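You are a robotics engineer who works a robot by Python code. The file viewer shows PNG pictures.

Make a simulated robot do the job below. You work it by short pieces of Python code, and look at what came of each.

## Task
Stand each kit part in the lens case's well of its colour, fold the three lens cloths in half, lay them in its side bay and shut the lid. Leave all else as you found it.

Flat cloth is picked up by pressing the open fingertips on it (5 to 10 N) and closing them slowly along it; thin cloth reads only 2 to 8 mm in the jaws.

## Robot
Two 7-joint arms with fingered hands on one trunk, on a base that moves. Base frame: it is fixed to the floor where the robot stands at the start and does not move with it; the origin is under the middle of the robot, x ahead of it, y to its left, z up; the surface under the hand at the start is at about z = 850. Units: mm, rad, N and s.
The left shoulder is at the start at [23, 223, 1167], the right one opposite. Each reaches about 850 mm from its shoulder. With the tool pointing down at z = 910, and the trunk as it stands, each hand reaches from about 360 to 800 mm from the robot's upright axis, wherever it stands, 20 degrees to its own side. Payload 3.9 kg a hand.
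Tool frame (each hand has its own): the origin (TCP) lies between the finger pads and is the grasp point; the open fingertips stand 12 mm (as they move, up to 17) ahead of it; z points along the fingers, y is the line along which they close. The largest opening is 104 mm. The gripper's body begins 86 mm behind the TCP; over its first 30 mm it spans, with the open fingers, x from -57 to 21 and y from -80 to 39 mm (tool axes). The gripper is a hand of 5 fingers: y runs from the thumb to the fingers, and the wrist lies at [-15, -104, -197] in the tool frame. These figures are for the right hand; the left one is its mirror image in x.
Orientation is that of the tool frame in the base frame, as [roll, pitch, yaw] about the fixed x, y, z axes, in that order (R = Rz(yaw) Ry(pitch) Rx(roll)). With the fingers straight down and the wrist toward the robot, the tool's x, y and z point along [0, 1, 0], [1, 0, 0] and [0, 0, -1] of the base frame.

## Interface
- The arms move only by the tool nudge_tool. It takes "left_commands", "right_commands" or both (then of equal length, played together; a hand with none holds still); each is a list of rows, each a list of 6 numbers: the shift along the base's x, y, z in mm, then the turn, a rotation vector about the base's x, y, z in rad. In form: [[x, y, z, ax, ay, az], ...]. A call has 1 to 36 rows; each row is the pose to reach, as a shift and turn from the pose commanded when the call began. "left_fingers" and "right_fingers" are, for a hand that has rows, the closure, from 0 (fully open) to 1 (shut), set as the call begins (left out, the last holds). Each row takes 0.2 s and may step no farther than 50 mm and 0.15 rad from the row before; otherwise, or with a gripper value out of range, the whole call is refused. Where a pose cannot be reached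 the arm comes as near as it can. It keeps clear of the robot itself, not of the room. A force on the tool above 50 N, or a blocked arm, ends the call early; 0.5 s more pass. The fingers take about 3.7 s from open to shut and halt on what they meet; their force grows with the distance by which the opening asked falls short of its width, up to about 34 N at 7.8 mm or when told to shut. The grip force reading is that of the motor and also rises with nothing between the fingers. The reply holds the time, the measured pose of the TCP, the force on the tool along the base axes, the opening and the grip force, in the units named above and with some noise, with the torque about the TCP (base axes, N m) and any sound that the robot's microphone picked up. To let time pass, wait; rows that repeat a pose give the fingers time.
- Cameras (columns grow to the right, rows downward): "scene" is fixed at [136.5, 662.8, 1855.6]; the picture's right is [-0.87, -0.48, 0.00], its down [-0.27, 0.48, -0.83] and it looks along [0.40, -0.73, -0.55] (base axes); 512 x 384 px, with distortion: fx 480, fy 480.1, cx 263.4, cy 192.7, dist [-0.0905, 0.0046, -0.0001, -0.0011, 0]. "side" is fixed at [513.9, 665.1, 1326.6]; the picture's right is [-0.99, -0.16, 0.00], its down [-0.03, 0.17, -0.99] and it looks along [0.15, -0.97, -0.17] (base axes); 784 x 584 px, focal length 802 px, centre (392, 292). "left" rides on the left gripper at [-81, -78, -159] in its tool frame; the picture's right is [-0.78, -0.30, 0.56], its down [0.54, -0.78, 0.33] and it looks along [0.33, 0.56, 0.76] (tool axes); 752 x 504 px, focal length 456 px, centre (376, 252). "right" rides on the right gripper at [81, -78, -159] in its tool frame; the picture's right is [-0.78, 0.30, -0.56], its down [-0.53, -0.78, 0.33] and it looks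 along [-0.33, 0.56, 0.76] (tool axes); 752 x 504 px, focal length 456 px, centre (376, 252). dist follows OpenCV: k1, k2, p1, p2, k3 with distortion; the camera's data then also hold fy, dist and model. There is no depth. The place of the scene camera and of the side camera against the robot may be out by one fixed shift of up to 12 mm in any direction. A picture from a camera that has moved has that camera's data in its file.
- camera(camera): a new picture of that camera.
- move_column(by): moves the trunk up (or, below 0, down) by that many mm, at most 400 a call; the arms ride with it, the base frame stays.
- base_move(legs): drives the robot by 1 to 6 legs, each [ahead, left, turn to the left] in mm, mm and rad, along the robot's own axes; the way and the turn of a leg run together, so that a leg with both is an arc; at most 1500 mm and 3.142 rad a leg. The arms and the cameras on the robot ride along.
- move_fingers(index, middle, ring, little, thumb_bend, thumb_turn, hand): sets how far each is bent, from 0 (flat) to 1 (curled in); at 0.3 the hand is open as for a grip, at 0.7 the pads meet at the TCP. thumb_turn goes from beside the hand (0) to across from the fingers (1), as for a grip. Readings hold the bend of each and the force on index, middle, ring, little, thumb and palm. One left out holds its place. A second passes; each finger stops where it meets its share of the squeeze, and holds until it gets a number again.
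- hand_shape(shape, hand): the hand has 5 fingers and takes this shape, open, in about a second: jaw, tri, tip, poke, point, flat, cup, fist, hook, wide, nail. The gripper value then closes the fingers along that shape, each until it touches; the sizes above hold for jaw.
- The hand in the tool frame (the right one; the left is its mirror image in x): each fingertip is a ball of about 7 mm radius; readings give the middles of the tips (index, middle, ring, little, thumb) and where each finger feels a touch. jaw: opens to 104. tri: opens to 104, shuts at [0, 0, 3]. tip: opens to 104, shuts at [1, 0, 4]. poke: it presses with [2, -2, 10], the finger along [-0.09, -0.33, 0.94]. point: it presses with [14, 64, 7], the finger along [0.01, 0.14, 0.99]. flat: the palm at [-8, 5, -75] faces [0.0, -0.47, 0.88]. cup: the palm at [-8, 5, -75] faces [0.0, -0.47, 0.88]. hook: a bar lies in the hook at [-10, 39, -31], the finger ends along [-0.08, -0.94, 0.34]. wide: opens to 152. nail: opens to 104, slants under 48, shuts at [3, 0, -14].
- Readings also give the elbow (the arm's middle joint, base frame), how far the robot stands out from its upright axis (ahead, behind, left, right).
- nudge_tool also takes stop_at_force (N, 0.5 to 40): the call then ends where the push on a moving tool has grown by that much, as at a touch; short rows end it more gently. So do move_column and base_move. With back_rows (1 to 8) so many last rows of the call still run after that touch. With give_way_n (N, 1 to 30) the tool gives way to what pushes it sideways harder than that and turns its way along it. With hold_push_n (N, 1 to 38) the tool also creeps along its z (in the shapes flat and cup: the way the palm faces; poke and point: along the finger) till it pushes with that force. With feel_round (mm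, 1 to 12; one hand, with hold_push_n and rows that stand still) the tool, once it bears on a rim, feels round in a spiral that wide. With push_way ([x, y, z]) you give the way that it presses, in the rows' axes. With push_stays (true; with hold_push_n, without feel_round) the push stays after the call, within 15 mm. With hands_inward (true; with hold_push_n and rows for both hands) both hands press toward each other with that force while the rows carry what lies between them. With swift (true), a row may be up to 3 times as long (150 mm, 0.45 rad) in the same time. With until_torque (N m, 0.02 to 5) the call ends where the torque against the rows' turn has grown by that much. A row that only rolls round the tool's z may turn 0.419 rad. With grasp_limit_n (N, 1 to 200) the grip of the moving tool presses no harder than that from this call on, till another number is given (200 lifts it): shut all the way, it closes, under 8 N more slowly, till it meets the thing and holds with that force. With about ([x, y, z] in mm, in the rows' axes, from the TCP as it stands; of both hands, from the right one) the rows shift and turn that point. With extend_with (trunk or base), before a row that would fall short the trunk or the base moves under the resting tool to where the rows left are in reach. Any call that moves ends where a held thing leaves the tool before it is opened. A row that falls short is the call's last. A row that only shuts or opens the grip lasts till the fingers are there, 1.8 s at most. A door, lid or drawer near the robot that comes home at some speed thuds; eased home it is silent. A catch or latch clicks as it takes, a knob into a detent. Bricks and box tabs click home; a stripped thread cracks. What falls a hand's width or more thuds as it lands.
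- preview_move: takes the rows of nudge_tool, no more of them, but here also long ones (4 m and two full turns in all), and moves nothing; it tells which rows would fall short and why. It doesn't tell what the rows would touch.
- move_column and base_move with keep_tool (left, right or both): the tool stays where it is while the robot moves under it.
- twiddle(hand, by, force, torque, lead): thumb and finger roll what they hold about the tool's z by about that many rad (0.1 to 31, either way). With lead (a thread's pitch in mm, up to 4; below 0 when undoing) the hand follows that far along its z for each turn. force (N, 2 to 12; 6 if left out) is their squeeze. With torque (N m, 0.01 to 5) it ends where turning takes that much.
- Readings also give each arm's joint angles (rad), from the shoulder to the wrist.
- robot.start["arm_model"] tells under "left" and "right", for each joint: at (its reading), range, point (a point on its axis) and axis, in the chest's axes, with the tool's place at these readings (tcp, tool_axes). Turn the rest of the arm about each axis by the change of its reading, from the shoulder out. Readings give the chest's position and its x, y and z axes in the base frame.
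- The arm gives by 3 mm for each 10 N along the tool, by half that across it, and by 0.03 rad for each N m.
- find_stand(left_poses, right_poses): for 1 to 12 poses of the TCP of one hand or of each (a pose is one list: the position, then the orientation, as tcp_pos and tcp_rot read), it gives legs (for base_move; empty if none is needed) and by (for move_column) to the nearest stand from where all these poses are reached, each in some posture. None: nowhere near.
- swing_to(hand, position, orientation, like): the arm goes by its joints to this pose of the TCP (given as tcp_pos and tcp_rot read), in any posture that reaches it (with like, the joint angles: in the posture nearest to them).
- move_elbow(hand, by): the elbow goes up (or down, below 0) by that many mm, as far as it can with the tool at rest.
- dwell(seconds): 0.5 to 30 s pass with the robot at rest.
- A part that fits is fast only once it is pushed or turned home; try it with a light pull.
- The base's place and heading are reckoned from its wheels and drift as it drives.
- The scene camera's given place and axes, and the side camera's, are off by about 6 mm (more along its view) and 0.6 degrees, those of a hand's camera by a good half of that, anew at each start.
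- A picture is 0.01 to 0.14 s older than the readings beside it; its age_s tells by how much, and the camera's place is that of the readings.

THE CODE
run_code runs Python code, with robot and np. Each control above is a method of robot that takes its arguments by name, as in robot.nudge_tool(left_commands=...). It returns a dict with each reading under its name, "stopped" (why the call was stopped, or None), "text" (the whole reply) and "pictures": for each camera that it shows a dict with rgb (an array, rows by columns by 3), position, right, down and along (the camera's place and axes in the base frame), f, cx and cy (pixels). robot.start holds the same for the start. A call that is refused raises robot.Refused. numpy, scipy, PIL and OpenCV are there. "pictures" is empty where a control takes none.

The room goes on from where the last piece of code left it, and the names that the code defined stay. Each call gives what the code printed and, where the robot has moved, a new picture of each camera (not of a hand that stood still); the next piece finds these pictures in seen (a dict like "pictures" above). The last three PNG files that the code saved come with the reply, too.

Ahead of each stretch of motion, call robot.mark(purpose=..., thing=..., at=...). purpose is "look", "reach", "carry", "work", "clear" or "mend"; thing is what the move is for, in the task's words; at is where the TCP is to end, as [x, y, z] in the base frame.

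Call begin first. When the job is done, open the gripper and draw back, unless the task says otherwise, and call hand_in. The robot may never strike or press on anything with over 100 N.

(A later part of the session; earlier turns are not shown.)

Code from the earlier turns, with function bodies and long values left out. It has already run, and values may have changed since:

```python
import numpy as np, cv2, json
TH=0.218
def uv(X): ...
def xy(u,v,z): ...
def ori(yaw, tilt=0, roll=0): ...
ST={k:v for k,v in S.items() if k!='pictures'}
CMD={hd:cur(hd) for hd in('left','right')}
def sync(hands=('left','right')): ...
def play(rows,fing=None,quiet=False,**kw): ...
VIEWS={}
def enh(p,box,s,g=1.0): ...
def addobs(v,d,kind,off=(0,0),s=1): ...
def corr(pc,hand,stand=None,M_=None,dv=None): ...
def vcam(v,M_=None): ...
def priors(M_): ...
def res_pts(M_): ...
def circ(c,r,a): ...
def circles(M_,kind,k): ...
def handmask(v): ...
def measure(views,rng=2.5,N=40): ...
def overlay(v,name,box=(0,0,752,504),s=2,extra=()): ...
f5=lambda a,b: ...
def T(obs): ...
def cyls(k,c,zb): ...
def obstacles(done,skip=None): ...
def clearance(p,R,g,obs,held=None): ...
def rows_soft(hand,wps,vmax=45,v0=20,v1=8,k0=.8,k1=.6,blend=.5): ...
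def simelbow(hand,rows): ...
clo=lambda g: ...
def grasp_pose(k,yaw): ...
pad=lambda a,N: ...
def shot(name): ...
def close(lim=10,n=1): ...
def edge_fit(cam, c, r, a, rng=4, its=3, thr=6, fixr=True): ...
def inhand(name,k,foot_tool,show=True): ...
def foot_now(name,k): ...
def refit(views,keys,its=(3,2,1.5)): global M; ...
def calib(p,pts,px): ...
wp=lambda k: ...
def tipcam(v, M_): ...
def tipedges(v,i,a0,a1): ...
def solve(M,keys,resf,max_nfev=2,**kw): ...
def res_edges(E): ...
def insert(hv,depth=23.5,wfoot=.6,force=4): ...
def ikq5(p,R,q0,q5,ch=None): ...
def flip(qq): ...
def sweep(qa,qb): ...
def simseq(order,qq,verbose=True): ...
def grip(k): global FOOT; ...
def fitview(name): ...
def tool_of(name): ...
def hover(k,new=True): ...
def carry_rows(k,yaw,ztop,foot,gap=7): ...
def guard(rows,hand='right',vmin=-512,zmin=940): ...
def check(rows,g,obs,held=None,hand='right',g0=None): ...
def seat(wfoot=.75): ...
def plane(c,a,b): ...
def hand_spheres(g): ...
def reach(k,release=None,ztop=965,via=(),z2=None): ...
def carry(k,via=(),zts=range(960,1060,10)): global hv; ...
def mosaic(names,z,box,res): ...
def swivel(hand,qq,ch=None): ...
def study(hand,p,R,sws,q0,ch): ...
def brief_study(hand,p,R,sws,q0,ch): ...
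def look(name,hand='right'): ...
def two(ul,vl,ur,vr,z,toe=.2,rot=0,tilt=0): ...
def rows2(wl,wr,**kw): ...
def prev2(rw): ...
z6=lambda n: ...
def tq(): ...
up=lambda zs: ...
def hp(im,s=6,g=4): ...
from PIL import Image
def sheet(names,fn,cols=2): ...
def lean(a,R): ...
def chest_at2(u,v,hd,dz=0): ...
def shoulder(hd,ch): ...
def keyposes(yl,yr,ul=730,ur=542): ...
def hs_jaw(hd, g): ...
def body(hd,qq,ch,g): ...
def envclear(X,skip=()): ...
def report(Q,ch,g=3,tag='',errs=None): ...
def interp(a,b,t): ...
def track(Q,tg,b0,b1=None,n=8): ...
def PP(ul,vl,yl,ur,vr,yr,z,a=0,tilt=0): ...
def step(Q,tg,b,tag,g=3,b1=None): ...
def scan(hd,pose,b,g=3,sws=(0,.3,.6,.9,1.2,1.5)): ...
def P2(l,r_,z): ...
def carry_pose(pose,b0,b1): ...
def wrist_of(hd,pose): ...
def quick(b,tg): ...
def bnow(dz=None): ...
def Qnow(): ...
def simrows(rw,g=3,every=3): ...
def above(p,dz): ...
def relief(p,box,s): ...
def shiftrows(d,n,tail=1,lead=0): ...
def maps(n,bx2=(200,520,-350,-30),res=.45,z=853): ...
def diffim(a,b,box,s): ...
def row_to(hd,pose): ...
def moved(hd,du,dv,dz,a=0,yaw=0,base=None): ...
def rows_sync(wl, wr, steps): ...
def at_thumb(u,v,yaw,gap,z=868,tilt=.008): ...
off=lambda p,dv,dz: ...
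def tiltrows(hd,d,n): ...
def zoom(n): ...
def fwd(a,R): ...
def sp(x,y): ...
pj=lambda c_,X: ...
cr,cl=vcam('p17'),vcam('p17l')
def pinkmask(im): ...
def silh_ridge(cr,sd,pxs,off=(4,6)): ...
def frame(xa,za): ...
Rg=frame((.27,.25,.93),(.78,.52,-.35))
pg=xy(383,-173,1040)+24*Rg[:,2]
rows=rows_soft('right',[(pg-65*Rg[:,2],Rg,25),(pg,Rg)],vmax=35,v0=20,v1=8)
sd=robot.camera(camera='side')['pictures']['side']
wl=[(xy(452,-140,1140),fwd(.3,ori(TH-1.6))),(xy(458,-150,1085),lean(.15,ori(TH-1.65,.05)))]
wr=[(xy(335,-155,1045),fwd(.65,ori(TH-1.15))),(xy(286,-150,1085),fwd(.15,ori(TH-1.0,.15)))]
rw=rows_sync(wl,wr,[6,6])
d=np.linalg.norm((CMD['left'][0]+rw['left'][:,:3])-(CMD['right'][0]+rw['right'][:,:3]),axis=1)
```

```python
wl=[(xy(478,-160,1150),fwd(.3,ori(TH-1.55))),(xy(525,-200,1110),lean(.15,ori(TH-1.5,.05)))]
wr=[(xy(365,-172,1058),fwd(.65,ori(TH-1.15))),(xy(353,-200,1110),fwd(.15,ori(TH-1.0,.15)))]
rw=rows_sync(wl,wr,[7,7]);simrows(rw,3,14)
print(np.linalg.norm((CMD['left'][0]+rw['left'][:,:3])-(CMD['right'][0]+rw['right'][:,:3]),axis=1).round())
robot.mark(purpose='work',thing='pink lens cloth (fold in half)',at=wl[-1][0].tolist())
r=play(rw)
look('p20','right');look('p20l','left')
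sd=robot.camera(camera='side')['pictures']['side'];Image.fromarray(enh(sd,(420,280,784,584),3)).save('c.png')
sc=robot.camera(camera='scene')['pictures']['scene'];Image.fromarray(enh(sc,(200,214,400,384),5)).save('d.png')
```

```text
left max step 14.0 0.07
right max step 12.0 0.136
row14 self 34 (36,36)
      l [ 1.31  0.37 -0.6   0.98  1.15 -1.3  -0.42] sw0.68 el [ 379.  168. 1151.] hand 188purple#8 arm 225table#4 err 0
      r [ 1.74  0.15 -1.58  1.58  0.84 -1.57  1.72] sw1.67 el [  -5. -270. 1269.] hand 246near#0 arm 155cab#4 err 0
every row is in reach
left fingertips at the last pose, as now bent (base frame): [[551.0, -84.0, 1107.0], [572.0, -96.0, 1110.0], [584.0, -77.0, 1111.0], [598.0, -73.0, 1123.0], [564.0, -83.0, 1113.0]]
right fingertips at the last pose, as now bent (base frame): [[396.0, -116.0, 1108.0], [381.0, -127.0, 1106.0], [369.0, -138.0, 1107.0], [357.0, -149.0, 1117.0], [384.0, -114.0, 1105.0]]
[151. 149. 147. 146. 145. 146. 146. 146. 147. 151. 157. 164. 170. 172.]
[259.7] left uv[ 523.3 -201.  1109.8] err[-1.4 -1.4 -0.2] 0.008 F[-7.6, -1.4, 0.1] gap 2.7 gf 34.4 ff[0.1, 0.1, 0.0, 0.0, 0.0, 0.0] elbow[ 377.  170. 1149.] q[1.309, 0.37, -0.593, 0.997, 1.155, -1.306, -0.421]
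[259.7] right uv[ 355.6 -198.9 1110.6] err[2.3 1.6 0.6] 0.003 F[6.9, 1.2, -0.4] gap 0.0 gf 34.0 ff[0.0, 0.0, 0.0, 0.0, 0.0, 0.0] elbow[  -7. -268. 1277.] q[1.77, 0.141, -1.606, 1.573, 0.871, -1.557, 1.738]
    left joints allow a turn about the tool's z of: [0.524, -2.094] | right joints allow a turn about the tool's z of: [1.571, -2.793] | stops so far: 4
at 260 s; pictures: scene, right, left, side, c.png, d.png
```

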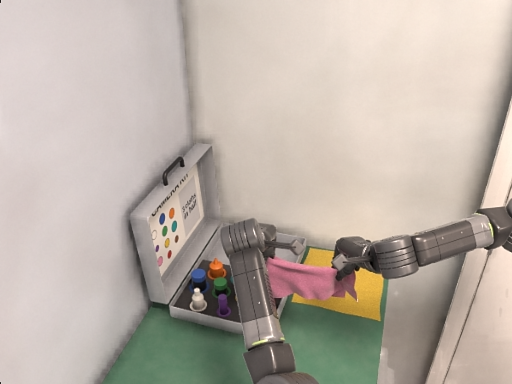

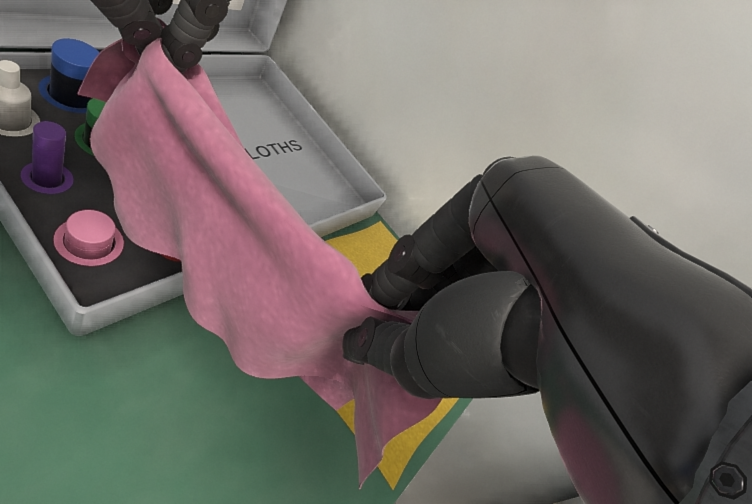

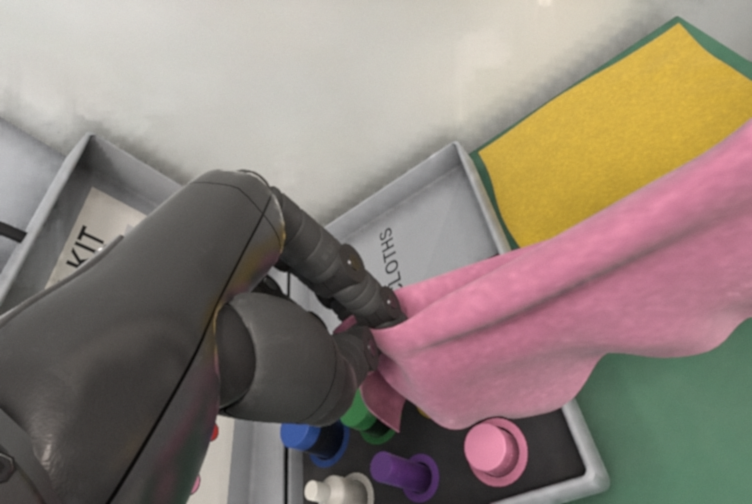

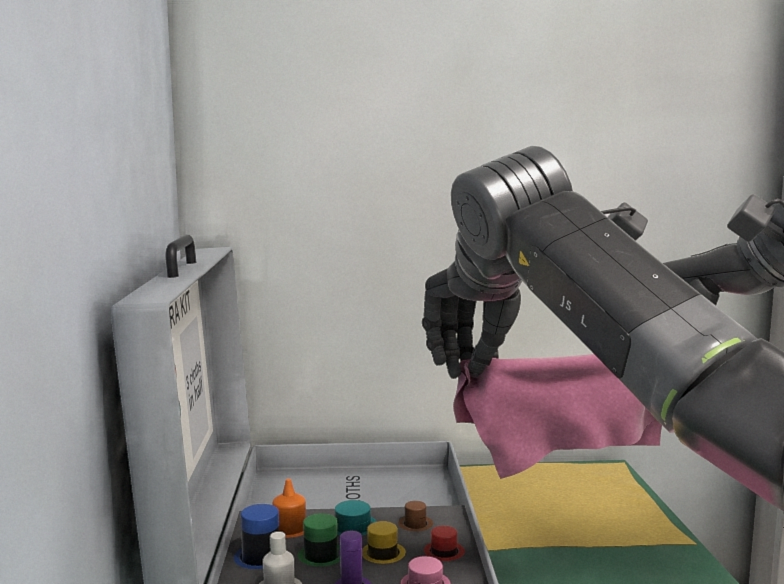

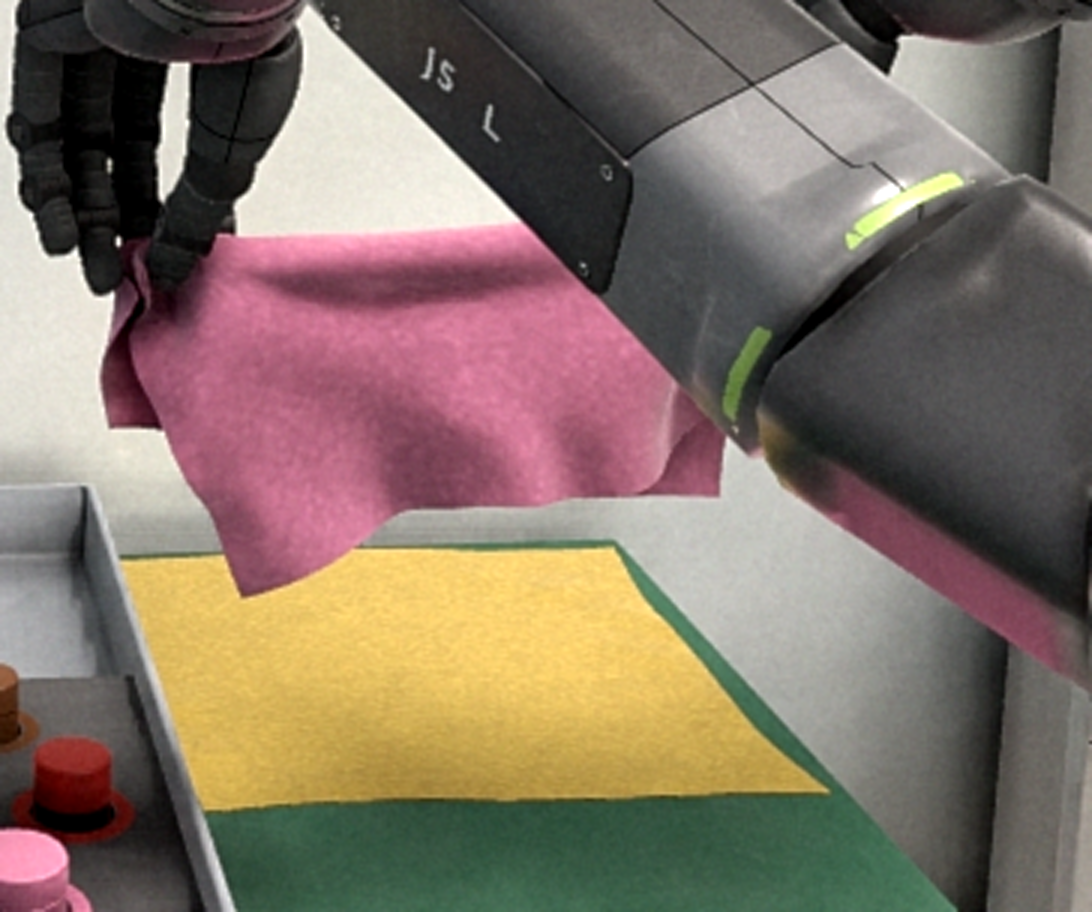

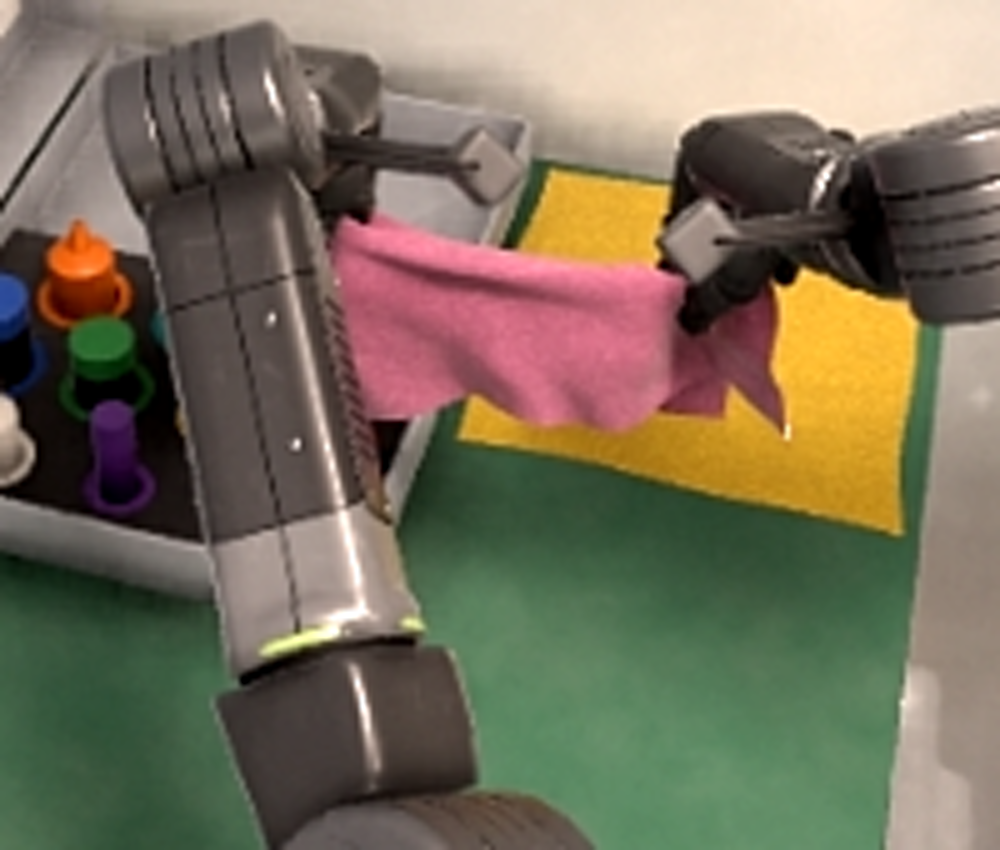

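```python
sync()
Rl_obs=frame((-.1,.42,-.9),(.3,-.85,-.42));print(uv(Rl_obs.T).round(2))
Rmid=interp((0,CMD['left'][1]),(0,Rl_obs),.5)[1]
wl=[moved('left',0,0,2),moved('left',5,25,25),(xy(490,-60,1110),Rmid),(xy(425,-20,1020),Rl_obs)]
wr=[moved('right',4,0,0),moved('right',8,0,10),(xy(395,-190,1175),ori(TH-.65,.55)),(xy(425,-175,1235),ori(TH-.3,.8))]
rw=rows_sync(wl,wr,[3,3,7,7]);simrows(rw,60,3)
```

```text
[[-0.1   0.42 -0.9 ]
 [ 0.95  0.31  0.04]
 [ 0.3  -0.85 -0.43]]
left max step 23.0 0.183
right max step 13.0 0.09
row2 self 29 (36,36)
      l [ 1.31  0.37 -0.59  0.99  1.15 -1.3  -0.42] sw0.67 el [ 379.  168. 1149.] hand 194purple#8 arm 223table#4 err 0
      r [ 1.77  0.14 -1.61  1.56  0.87 -1.55  1.73] sw1.70 el [  -2. -267. 1276.] hand 242near#0 arm 158cab#4 err 0
row5 self 24 (36,36)
      l [ 1.33  0.39 -0.58  1.02  1.17 -1.35 -0.41] sw0.67 el [ 384.  176. 1155.] hand 210purple#8 arm 229table#4 err 0
      r [ 1.77  0.13 -1.6   1.54  0.88 -1.55  1.72] sw1.70 el [  -0. -264. 1278.] hand 245near#0 arm 161cab#4 err 0
row8 self 23 (36,36)
      l [ 1.21  0.52 -0.51  1.26  1.18 -1.34 -0.24] sw0.67 el [ 392.  222. 1126.] hand 215purple#8 arm 200table#4 err 0
      r [ 1.8   0.12 -1.61  1.53  0.85 -1.53  1.68] sw1.72 el [   1. -260. 1287.] hand 257near#0 arm 165cab#4 err 0
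row11 self 27 (36,36)
      l [ 0.83  0.68 -0.27  1.74  1.02 -1.2   0.35] sw0.66 el [ 369.  307. 1053.] hand 229purple#8 arm 141table#4 err 0
      r [ 1.85  0.13 -1.66  1.59  0.72 -1.43  1.6 ] sw1.79 el [  -4. -260. 1301.] hand 272near#16 arm 165cab#4 err 0
row14 self 38 (36,36)
      l [ 0.48  0.59 -0.05  2.08  0.63 -1.18  0.88] sw0.54 el [310. 333. 981.] hand 229left#4 arm 92table#4 err 0
      r [ 1.87  0.17 -1.67  1.64  0.61 -1.28  1.55] sw1.81 el [ -16. -269. 1307.] hand 285near#16 arm 156cab#4 err 0
row17 self 75 (36,36)
      l [ 0.17  0.23  0.01  2.31  0.06 -1.19  1.26] sw0.23 el [185. 304. 904.] hand 206near#4 arm 26table#4 err 0
      r [ 1.87  0.24 -1.66  1.67  0.47 -1.06  1.52] sw1.79 el [ -32. -282. 1306.] hand 305near#16 arm 143cab#4 err 0
row20 self 104 (36,36)
      l [ 0.02 -0.01 -0.02  2.34 -0.24 -1.12  1.43] sw-0.01 el [ 99. 280. 889.] hand 199near#4 arm 63table#3 err 0
      r [ 1.86  0.27 -1.65  1.67  0.39 -0.93  1.52] sw1.76 el [ -40. -289. 1302.] hand 317near#16 arm 136cab#4 err 0
every row is in reach
left fingertips at the last pose, as now bent (base frame): [[424.0, 70.0, 1024.0], [435.0, 84.0, 1009.0], [419.0, 87.0, 995.0], [412.0, 103.0, 988.0], [422.0, 81.0, 1015.0]]
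right fingertips at the last pose, as now bent (base frame): [[459.0, -74.0, 1235.0], [452.0, -92.0, 1232.0], [448.0, -108.0, 1235.0], [440.0, -122.0, 1244.0], [450.0, -80.0, 1228.0]]
at 260 s; pictures: scene, side
```

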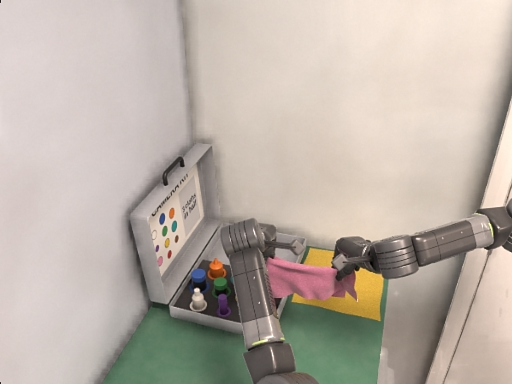

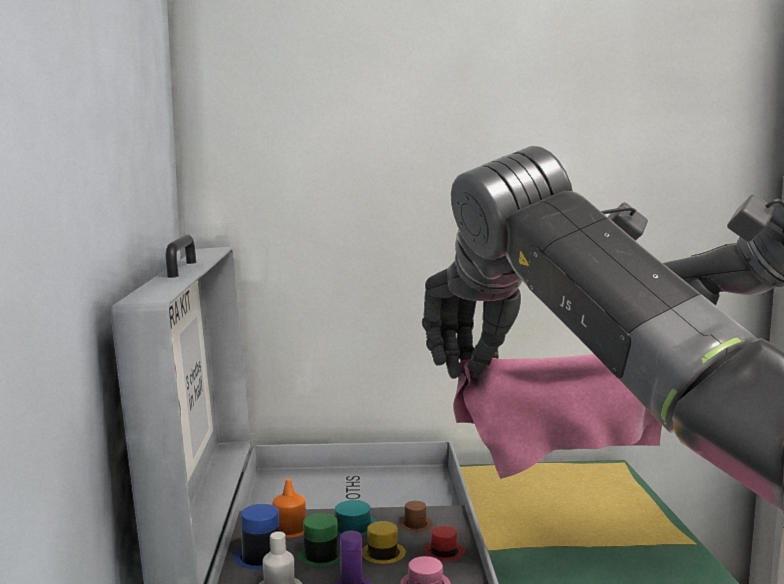

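```python
Rl_obs=frame((0,.45,-.9),(.08,-.88,-.45))
Rmid=interp((0,CMD['left'][1]),(0,Rl_obs),.5)[1]
wl=[moved('left',0,0,2),moved('left',5,20,20),(xy(505,-130,1105),Rmid),(xy(465,-125,1035),Rl_obs)]
wr=[moved('right',4,0,0),moved('right',6,-8,10),(xy(405,-245,1180),ori(TH-.65,.55)),(xy(460,-280,1240),ori(TH-.35,.8))]
rw=rows_sync(wl,wr,[3,3,7,7]);simrows(rw,60,4)
```

```text
left max step 15.0 0.165
right max step 17.0 0.09
row4 self 26 (36,36)
      l [ 1.32  0.37 -0.59  1.    1.16 -1.32 -0.42] sw0.67 el [ 381.  170. 1151.] hand 199purple#8 arm 225table#4 err 0
      r [ 1.77  0.13 -1.61  1.55  0.87 -1.55  1.73] sw1.70 el [  -2. -266. 1276.] hand 242near#0 arm 159cab#4 err 0
row8 self 28 (36,36)
      l [ 1.24  0.47 -0.53  1.17  1.17 -1.33 -0.27] sw0.66 el [ 389.  204. 1133.] hand 207purple#8 arm 207table#4 err 0
      r [ 1.8   0.15 -1.61  1.52  0.85 -1.5   1.65] sw1.72 el [  -7. -268. 1286.] hand 259near#0 arm 157cab#4 err 0
row12 self 40 (36,36)
      l [ 0.88  0.57 -0.32  1.61  0.96 -1.15  0.42] sw0.61 el [ 366.  269. 1049.] hand 198purple#8 arm 128table#4 err 0
      r [ 1.84  0.2  -1.67  1.54  0.68 -1.27  1.49] sw1.77 el [ -22. -277. 1298.] hand 276near#16 arm 148cab#4 err 0
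row16 self 71 (36,36)
      l [ 0.54  0.38 -0.15  1.9   0.44 -1.11  1.05] sw0.40 el [289. 267. 961.] hand 164left#8 arm 42table#4 err 0
      r [ 1.84  0.26 -1.66  1.46  0.54 -0.94  1.39] sw1.75 el [ -38. -290. 1295.] hand 280rwall#12 arm 135cab#4 err 0
row20 self 111 (36,36)
      l [ 0.35  0.11 -0.09  2.    0.03 -1.09  1.36] sw0.14 el [200. 236. 916.] hand 124near#8 arm -6table#4 err 0
      r [ 1.81  0.28 -1.64  1.34  0.46 -0.68  1.35] sw1.71 el [ -40. -294. 1287.] hand 266rwall#12 arm 131cab#4 err 0
every row is in reach
left fingertips at the last pose, as now bent (base frame): [[484.0, -25.0, 1039.0], [499.0, -13.0, 1024.0], [484.0, -6.0, 1010.0], [481.0, 11.0, 1003.0], [485.0, -14.0, 1030.0]]
right fingertips at the last pose, as now bent (base frame): [[516.0, -169.0, 1240.0], [508.0, -187.0, 1237.0], [504.0, -203.0, 1240.0], [495.0, -217.0, 1249.0], [507.0, -175.0, 1233.0]]
at 260 s; pictures: scene, side
```

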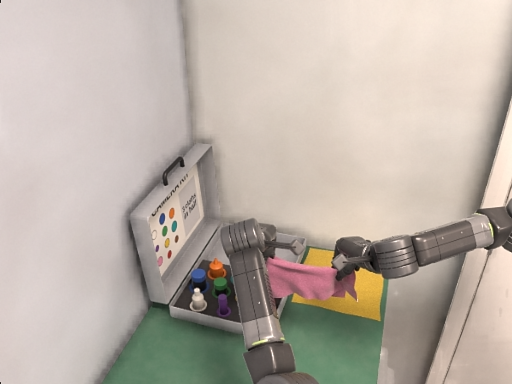

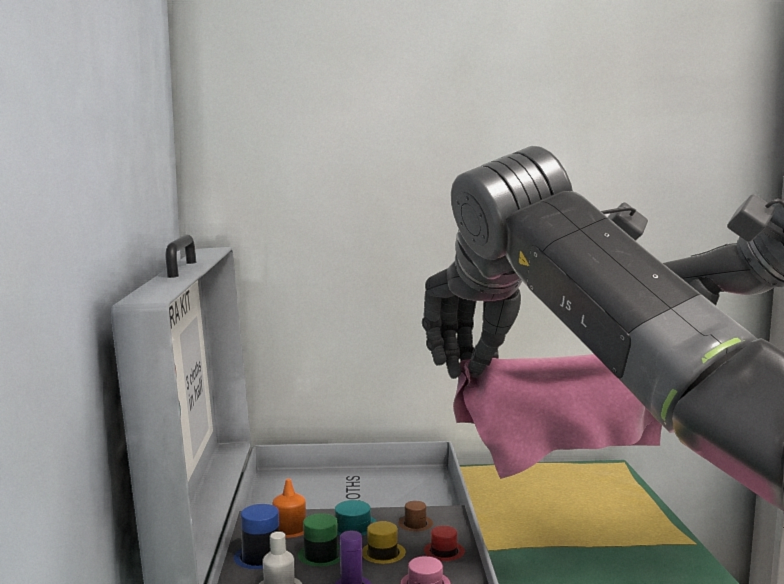

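```python
Rl_obs=frame((0,.55,-.83),(.05,-.83,-.55))
Rmid=interp((0,CMD['left'][1]),(0,Rl_obs),.5)[1]
wl=[moved('left',0,0,2),moved('left',5,20,20),(xy(510,-140,1135),Rmid),(xy(478,-140,1120),Rl_obs)]
wr=[moved('right',4,0,0),moved('right',6,-8,12),(xy(408,-245,1215),ori(TH-.65,.6)),(xy(470,-280,1315),ori(TH-.35,.95))]
rw=rows_sync(wl,wr,[3,3,8,7]);simrows(rw,60,4)
```

```text
left max step 12.0 0.159
right max step 23.0 0.088
row1 self 30 (36,36)
      l [ 1.31  0.37 -0.59  0.99  1.15 -1.3  -0.42] sw0.67 el [ 379.  168. 1148.] hand 194purple#8 arm 222table#4 err 0
      r [ 1.77  0.14 -1.61  1.57  0.87 -1.55  1.74] sw1.70 el [  -3. -268. 1276.] hand 242near#0 arm 157cab#4 err 0
row5 self 25 (36,36)
      l [ 1.33  0.39 -0.58  1.02  1.17 -1.34 -0.41] sw0.67 el [ 384.  175. 1153.] hand 205purple#8 arm 227table#4 err 0
      r [ 1.78  0.14 -1.6   1.54  0.88 -1.54  1.71] sw1.70 el [  -3. -267. 1279.] hand 246near#0 arm 158cab#4 err 0
row9 self 28 (36,36)
      l [ 1.23  0.48 -0.52  1.21  1.15 -1.32 -0.19] sw0.66 el [ 389.  209. 1130.] hand 212purple#8 arm 204table#4 err 0
      r [ 1.82  0.15 -1.61  1.52  0.84 -1.48  1.61] sw1.73 el [  -9. -267. 1294.] hand 273near#0 arm 158cab#4 err 0
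row13 self 33 (36,36)
      l [ 0.99  0.56 -0.38  1.56  0.94 -1.23  0.45] sw0.62 el [ 378.  251. 1074.] hand 215lidtop#14 arm 149table#4 err 0
      r [ 1.88  0.2  -1.65  1.53  0.68 -1.27  1.47] sw1.78 el [ -24. -274. 1311.] hand 301near#16 arm 151cab#4 err 0
row17 self 44 (36,36)
      l [ 0.79  0.45 -0.27  1.83  0.51 -1.29  1.11] sw0.51 el [ 341.  245. 1018.] hand 214purple#8 arm 93table#4 err 0
      r [ 1.89  0.25 -1.63  1.43  0.51 -0.94  1.4 ] sw1.75 el [ -38. -284. 1312.] hand 282rwall#12 arm 141cab#4 err 0
row21 self 62 (36,36)
      l [ 0.7   0.29 -0.25  1.95  0.17 -1.43  1.49] sw0.38 el [302. 216. 984.] hand 200left#8 arm 58table#4 err 0
      r [ 1.86  0.25 -1.59  1.28  0.36 -0.65  1.4 ] sw1.68 el [ -36. -286. 1303.] hand 268rwall#12 arm 139cab#4 err 0
every row is in reach
left fingertips at the last pose, as now bent (base frame): [[500.0, -37.0, 1124.0], [515.0, -24.0, 1109.0], [499.0, -15.0, 1097.0], [497.0, 3.0, 1092.0], [501.0, -25.0, 1116.0]]
right fingertips at the last pose, as now bent (base frame): [[526.0, -167.0, 1316.0], [518.0, -185.0, 1313.0], [514.0, -201.0, 1315.0], [503.0, -214.0, 1323.0], [518.0, -173.0, 1308.0]]
at 260 s; pictures: scene, side
```

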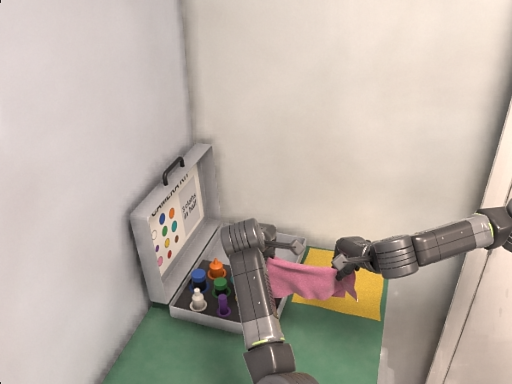

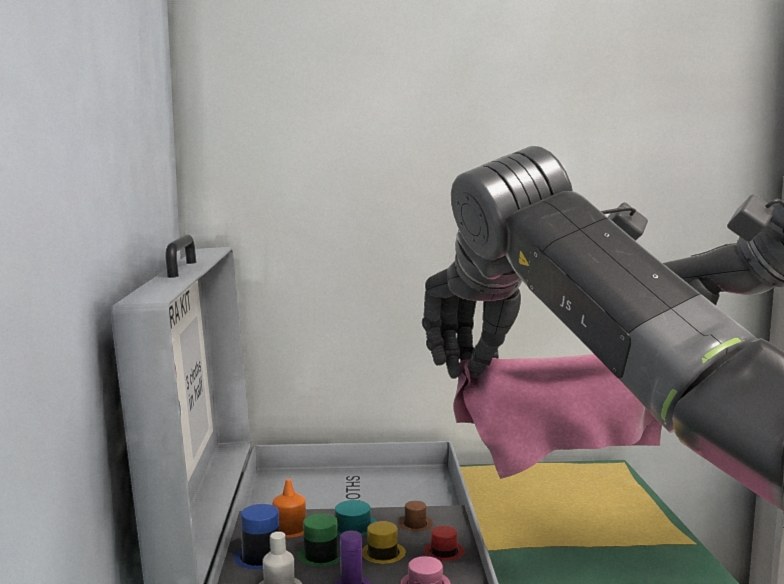

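```python
wl=[moved('left',0,0,15),moved('left',5,15,40),(xy(510,-140,1150),Rmid),(xy(478,-140,1120),Rl_obs)]
wr=[moved('right',4,0,15),moved('right',6,-8,45),(xy(408,-245,1235),ori(TH-.65,.6)),(xy(470,-280,1315),ori(TH-.35,.95))]
rw=rows_sync(wl,wr,[3,3,9,8])
robot.mark(purpose='mend',thing='pink lens cloth (re-take it by its corners)',at=wl[-1][0].tolist())
r=play(rw,{'left':clo(60)})
def views(n,sbox=(380,120,784,584),cbox=(200,150,420,384)):
    global sd,sc,cr,cl
    import time;time.sleep(1.0)
    look(n,'right');look(n+'l','left');cr,cl=vcam(n),vcam(n+'l')
    sd=robot.camera(camera='side')['pictures']['side'];sc=robot.camera(camera='scene')['pictures']['scene']
    Image.fromarray(np.hstack([cl['rgb'],cr['rgb']])).save('h.png')
    Image.fromarray(enh(sd,sbox,2)).save('c.png');Image.fromarray(enh(sc,cbox,4)).save('d.png')
views('p21')
```

```text
left max step 12.0 0.139
right max step 18.0 0.076
[265.1] left uv[ 480.6 -138.7 1120. ] err[2.2 1.8 0. ] 0.013 F[-0.5, -0.2, -0.3] gap 59.4 gf 0.0 ff[0.0, 0.0, 0.0, 0.1, 0.1, 0.0] elbow[319. 235. 998.] q[0.731, 0.384, -0.318, 1.944, 0.236, -1.417, 1.578]
[265.1] right uv[ 467.9 -281.3 1314.1] err[-1.7 -1.7 -0.9] 0.005 F[-0.7, -1.3, 0.0] gap 0.0 gf 33.9 ff[0.1, 0.0, 0.0, 0.1, 0.1, 0.0] elbow[ -39. -286. 1301.] q[1.852, 0.253, -1.573, 1.288, 0.365, -0.656, 1.381]
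    left joints allow a turn about the tool's z of: [1.222, -0.873] | right joints allow a turn about the tool's z of: [1.745, -1.396] | stops so far: 4
at 266 s; pictures: scene, right, left, side, h.png, c.png, d.png
```

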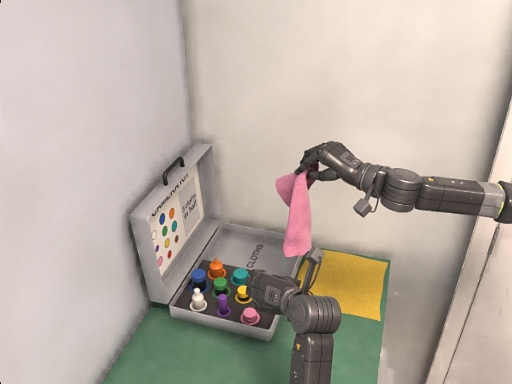

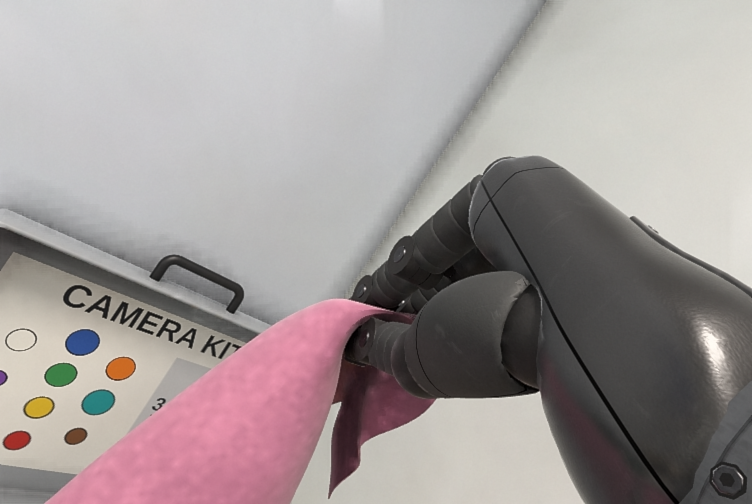

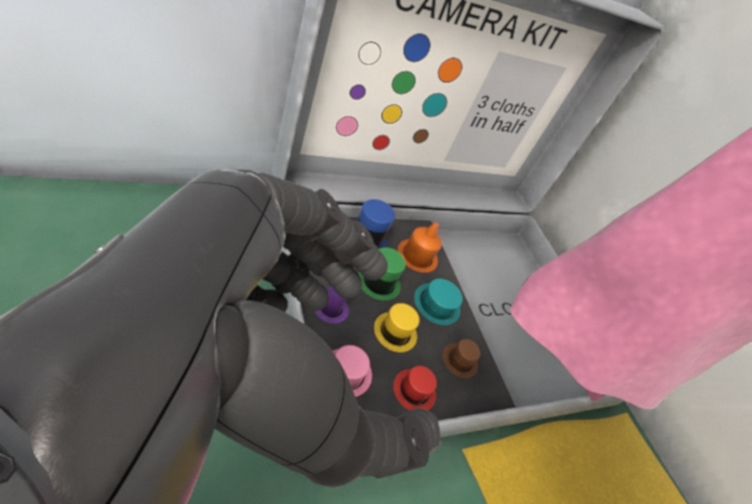

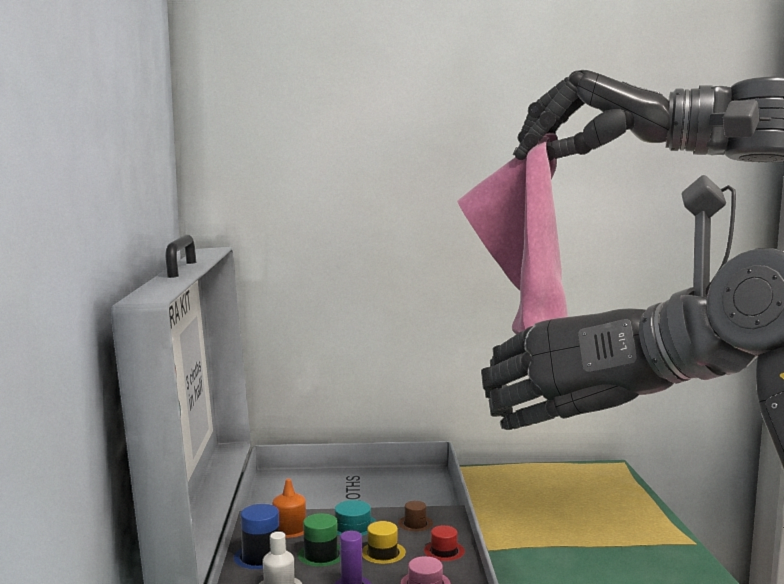

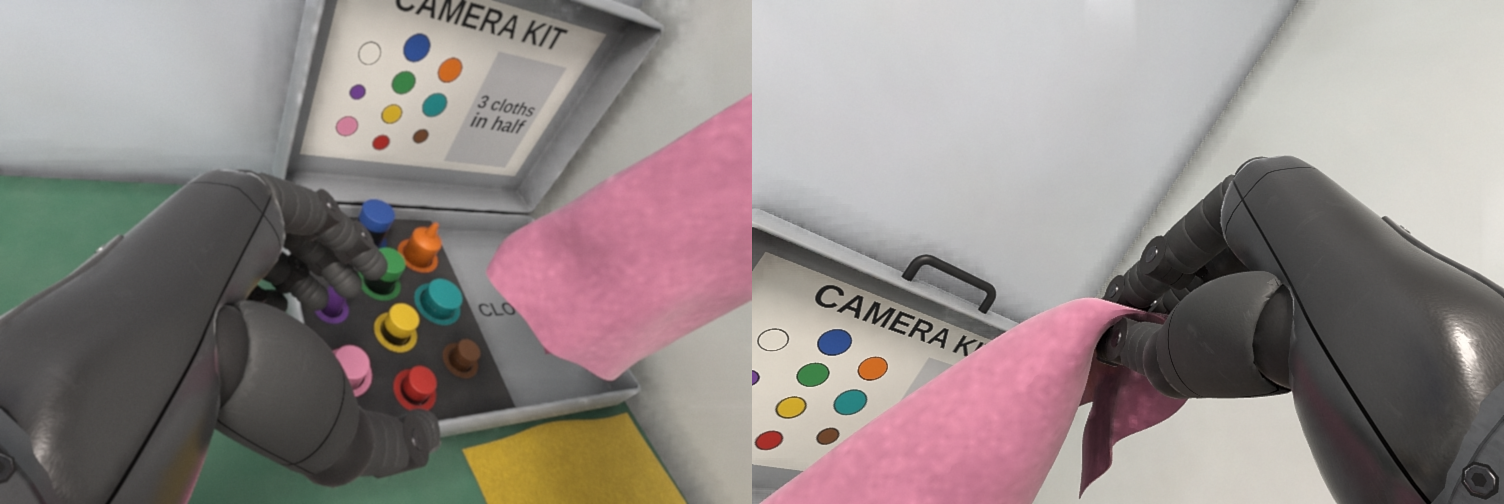

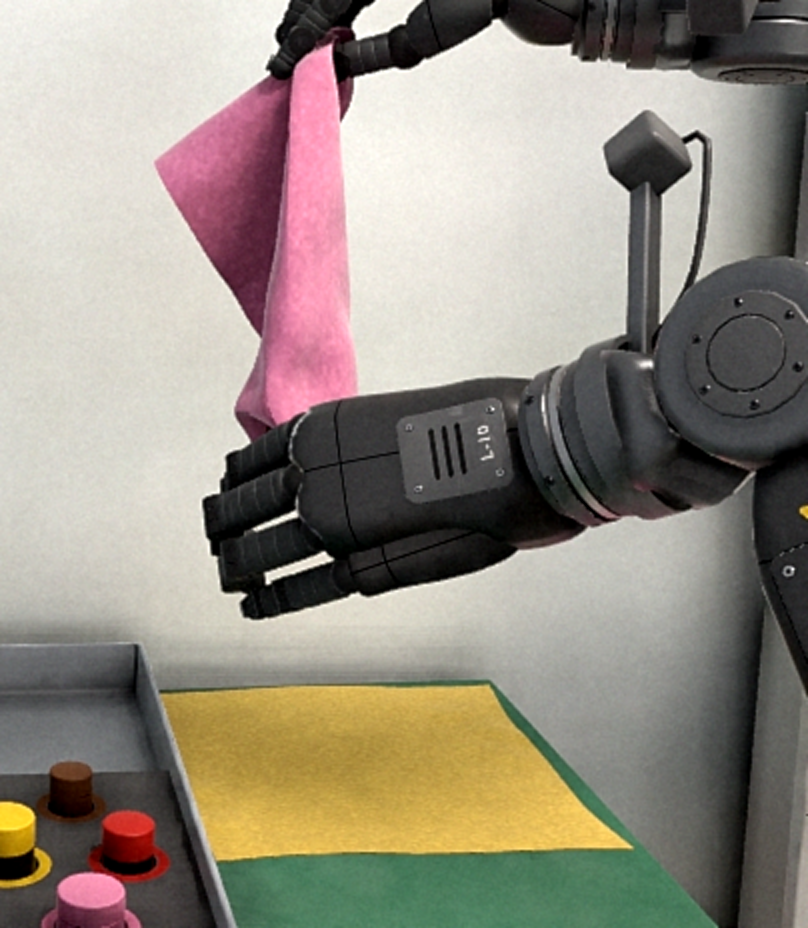

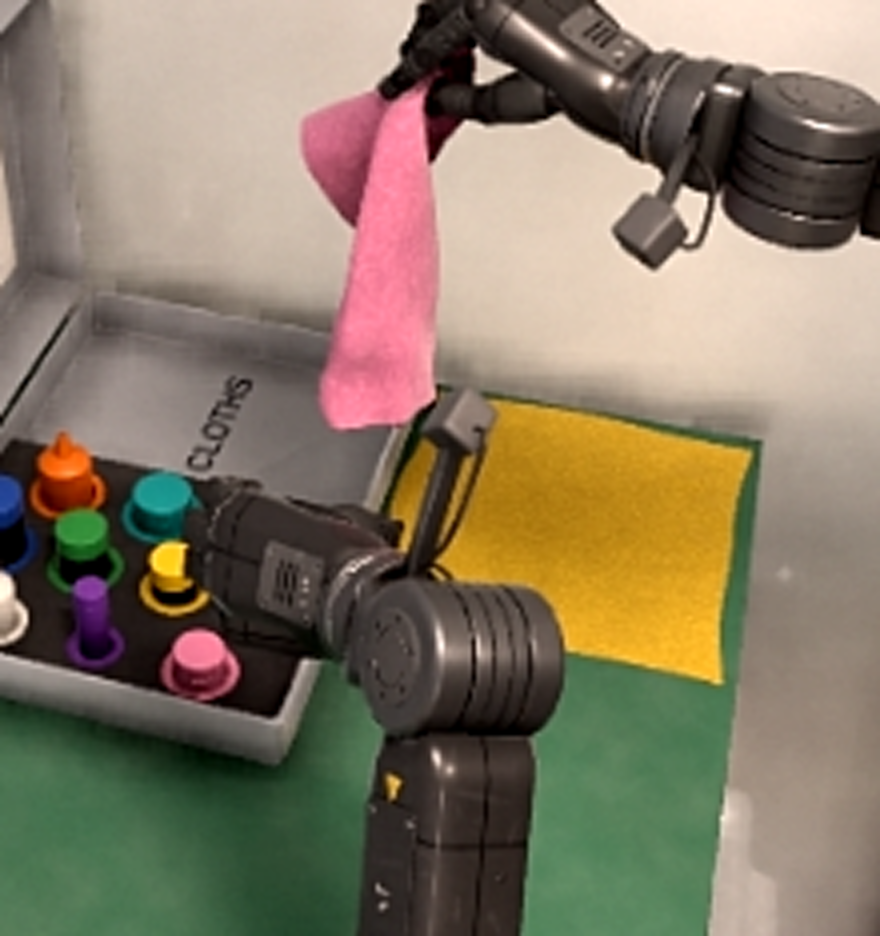

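```python
sync()
Rl2=frame((0,.15,-.99),(.1,-.98,-.15))
rw=rows_sync([(xy(478,-160,1130),Rl2)],[(CMD['right'][0]+xy(0,10,100),ori(TH-.35,1.05))],[7]);simrows(rw,60,9)
robot.mark(purpose='reach',thing='pink lens cloth (a lower corner)',at=xy(478,-300,1190).tolist())
r=play(rw)
views('p22',(380,20,784,484),(200,100,420,334))
```

```text
left max step 5.0 0.094
right max step 21.0 0.022
row7 self 164 (36,36)
      l [ 0.52  0.24 -0.23  1.94  0.   -0.94  1.79] sw0.32 el [259. 234. 945.] hand 191left#12 arm 19table#4 err 0
      r [ 1.98  0.2  -1.54  1.17  0.45 -0.61  1.32] sw1.69 el [ -33. -267. 1342.] hand 278rwall#12 arm 158cab#4 err 0
every row is in reach
left fingertips at the last pose, as now bent (base frame): [[537.0, -46.0, 1136.0], [537.0, -43.0, 1120.0], [536.0, -37.0, 1103.0], [533.0, -23.0, 1091.0], [466.0, -67.0, 1129.0]]
right fingertips at the last pose, as now bent (base frame): [[522.0, -157.0, 1416.0], [516.0, -175.0, 1413.0], [511.0, -191.0, 1414.0], [500.0, -204.0, 1422.0], [516.0, -164.0, 1408.0]]
[270.9] left uv[ 477.3 -159.8 1130.1] err[-0.7  0.   0.1] 0.007 F[-0.9, -0.6, 0.1] gap 59.4 gf 0.1 ff[0.0, 0.0, 0.0, 0.0, 0.1, 0.1] elbow[259. 238. 947.] q[0.513, 0.251, -0.244, 1.946, -0.005, -0.941, 1.799]
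[270.9] right uv[ 467.9 -270.7 1414.5] err[-0.1  0.5  0.4] 0.005 F[-0.9, -1.6, 0.1] gap 0.0 gf 34.1 ff[0.1, 0.0, 0.0, 0.1, 0.1, 0.0] elbow[ -36. -267. 1342.] q[1.977, 0.201, -1.532, 1.175, 0.447, -0.618, 1.325]
    left joints allow a turn about the tool's z of: [5.76, -2.094] | right joints allow a turn about the tool's z of: [1.396, -1.222] | stops so far: 4
at 271 s; pictures: scene, right, left, side, h.png, c.png, d.png
```

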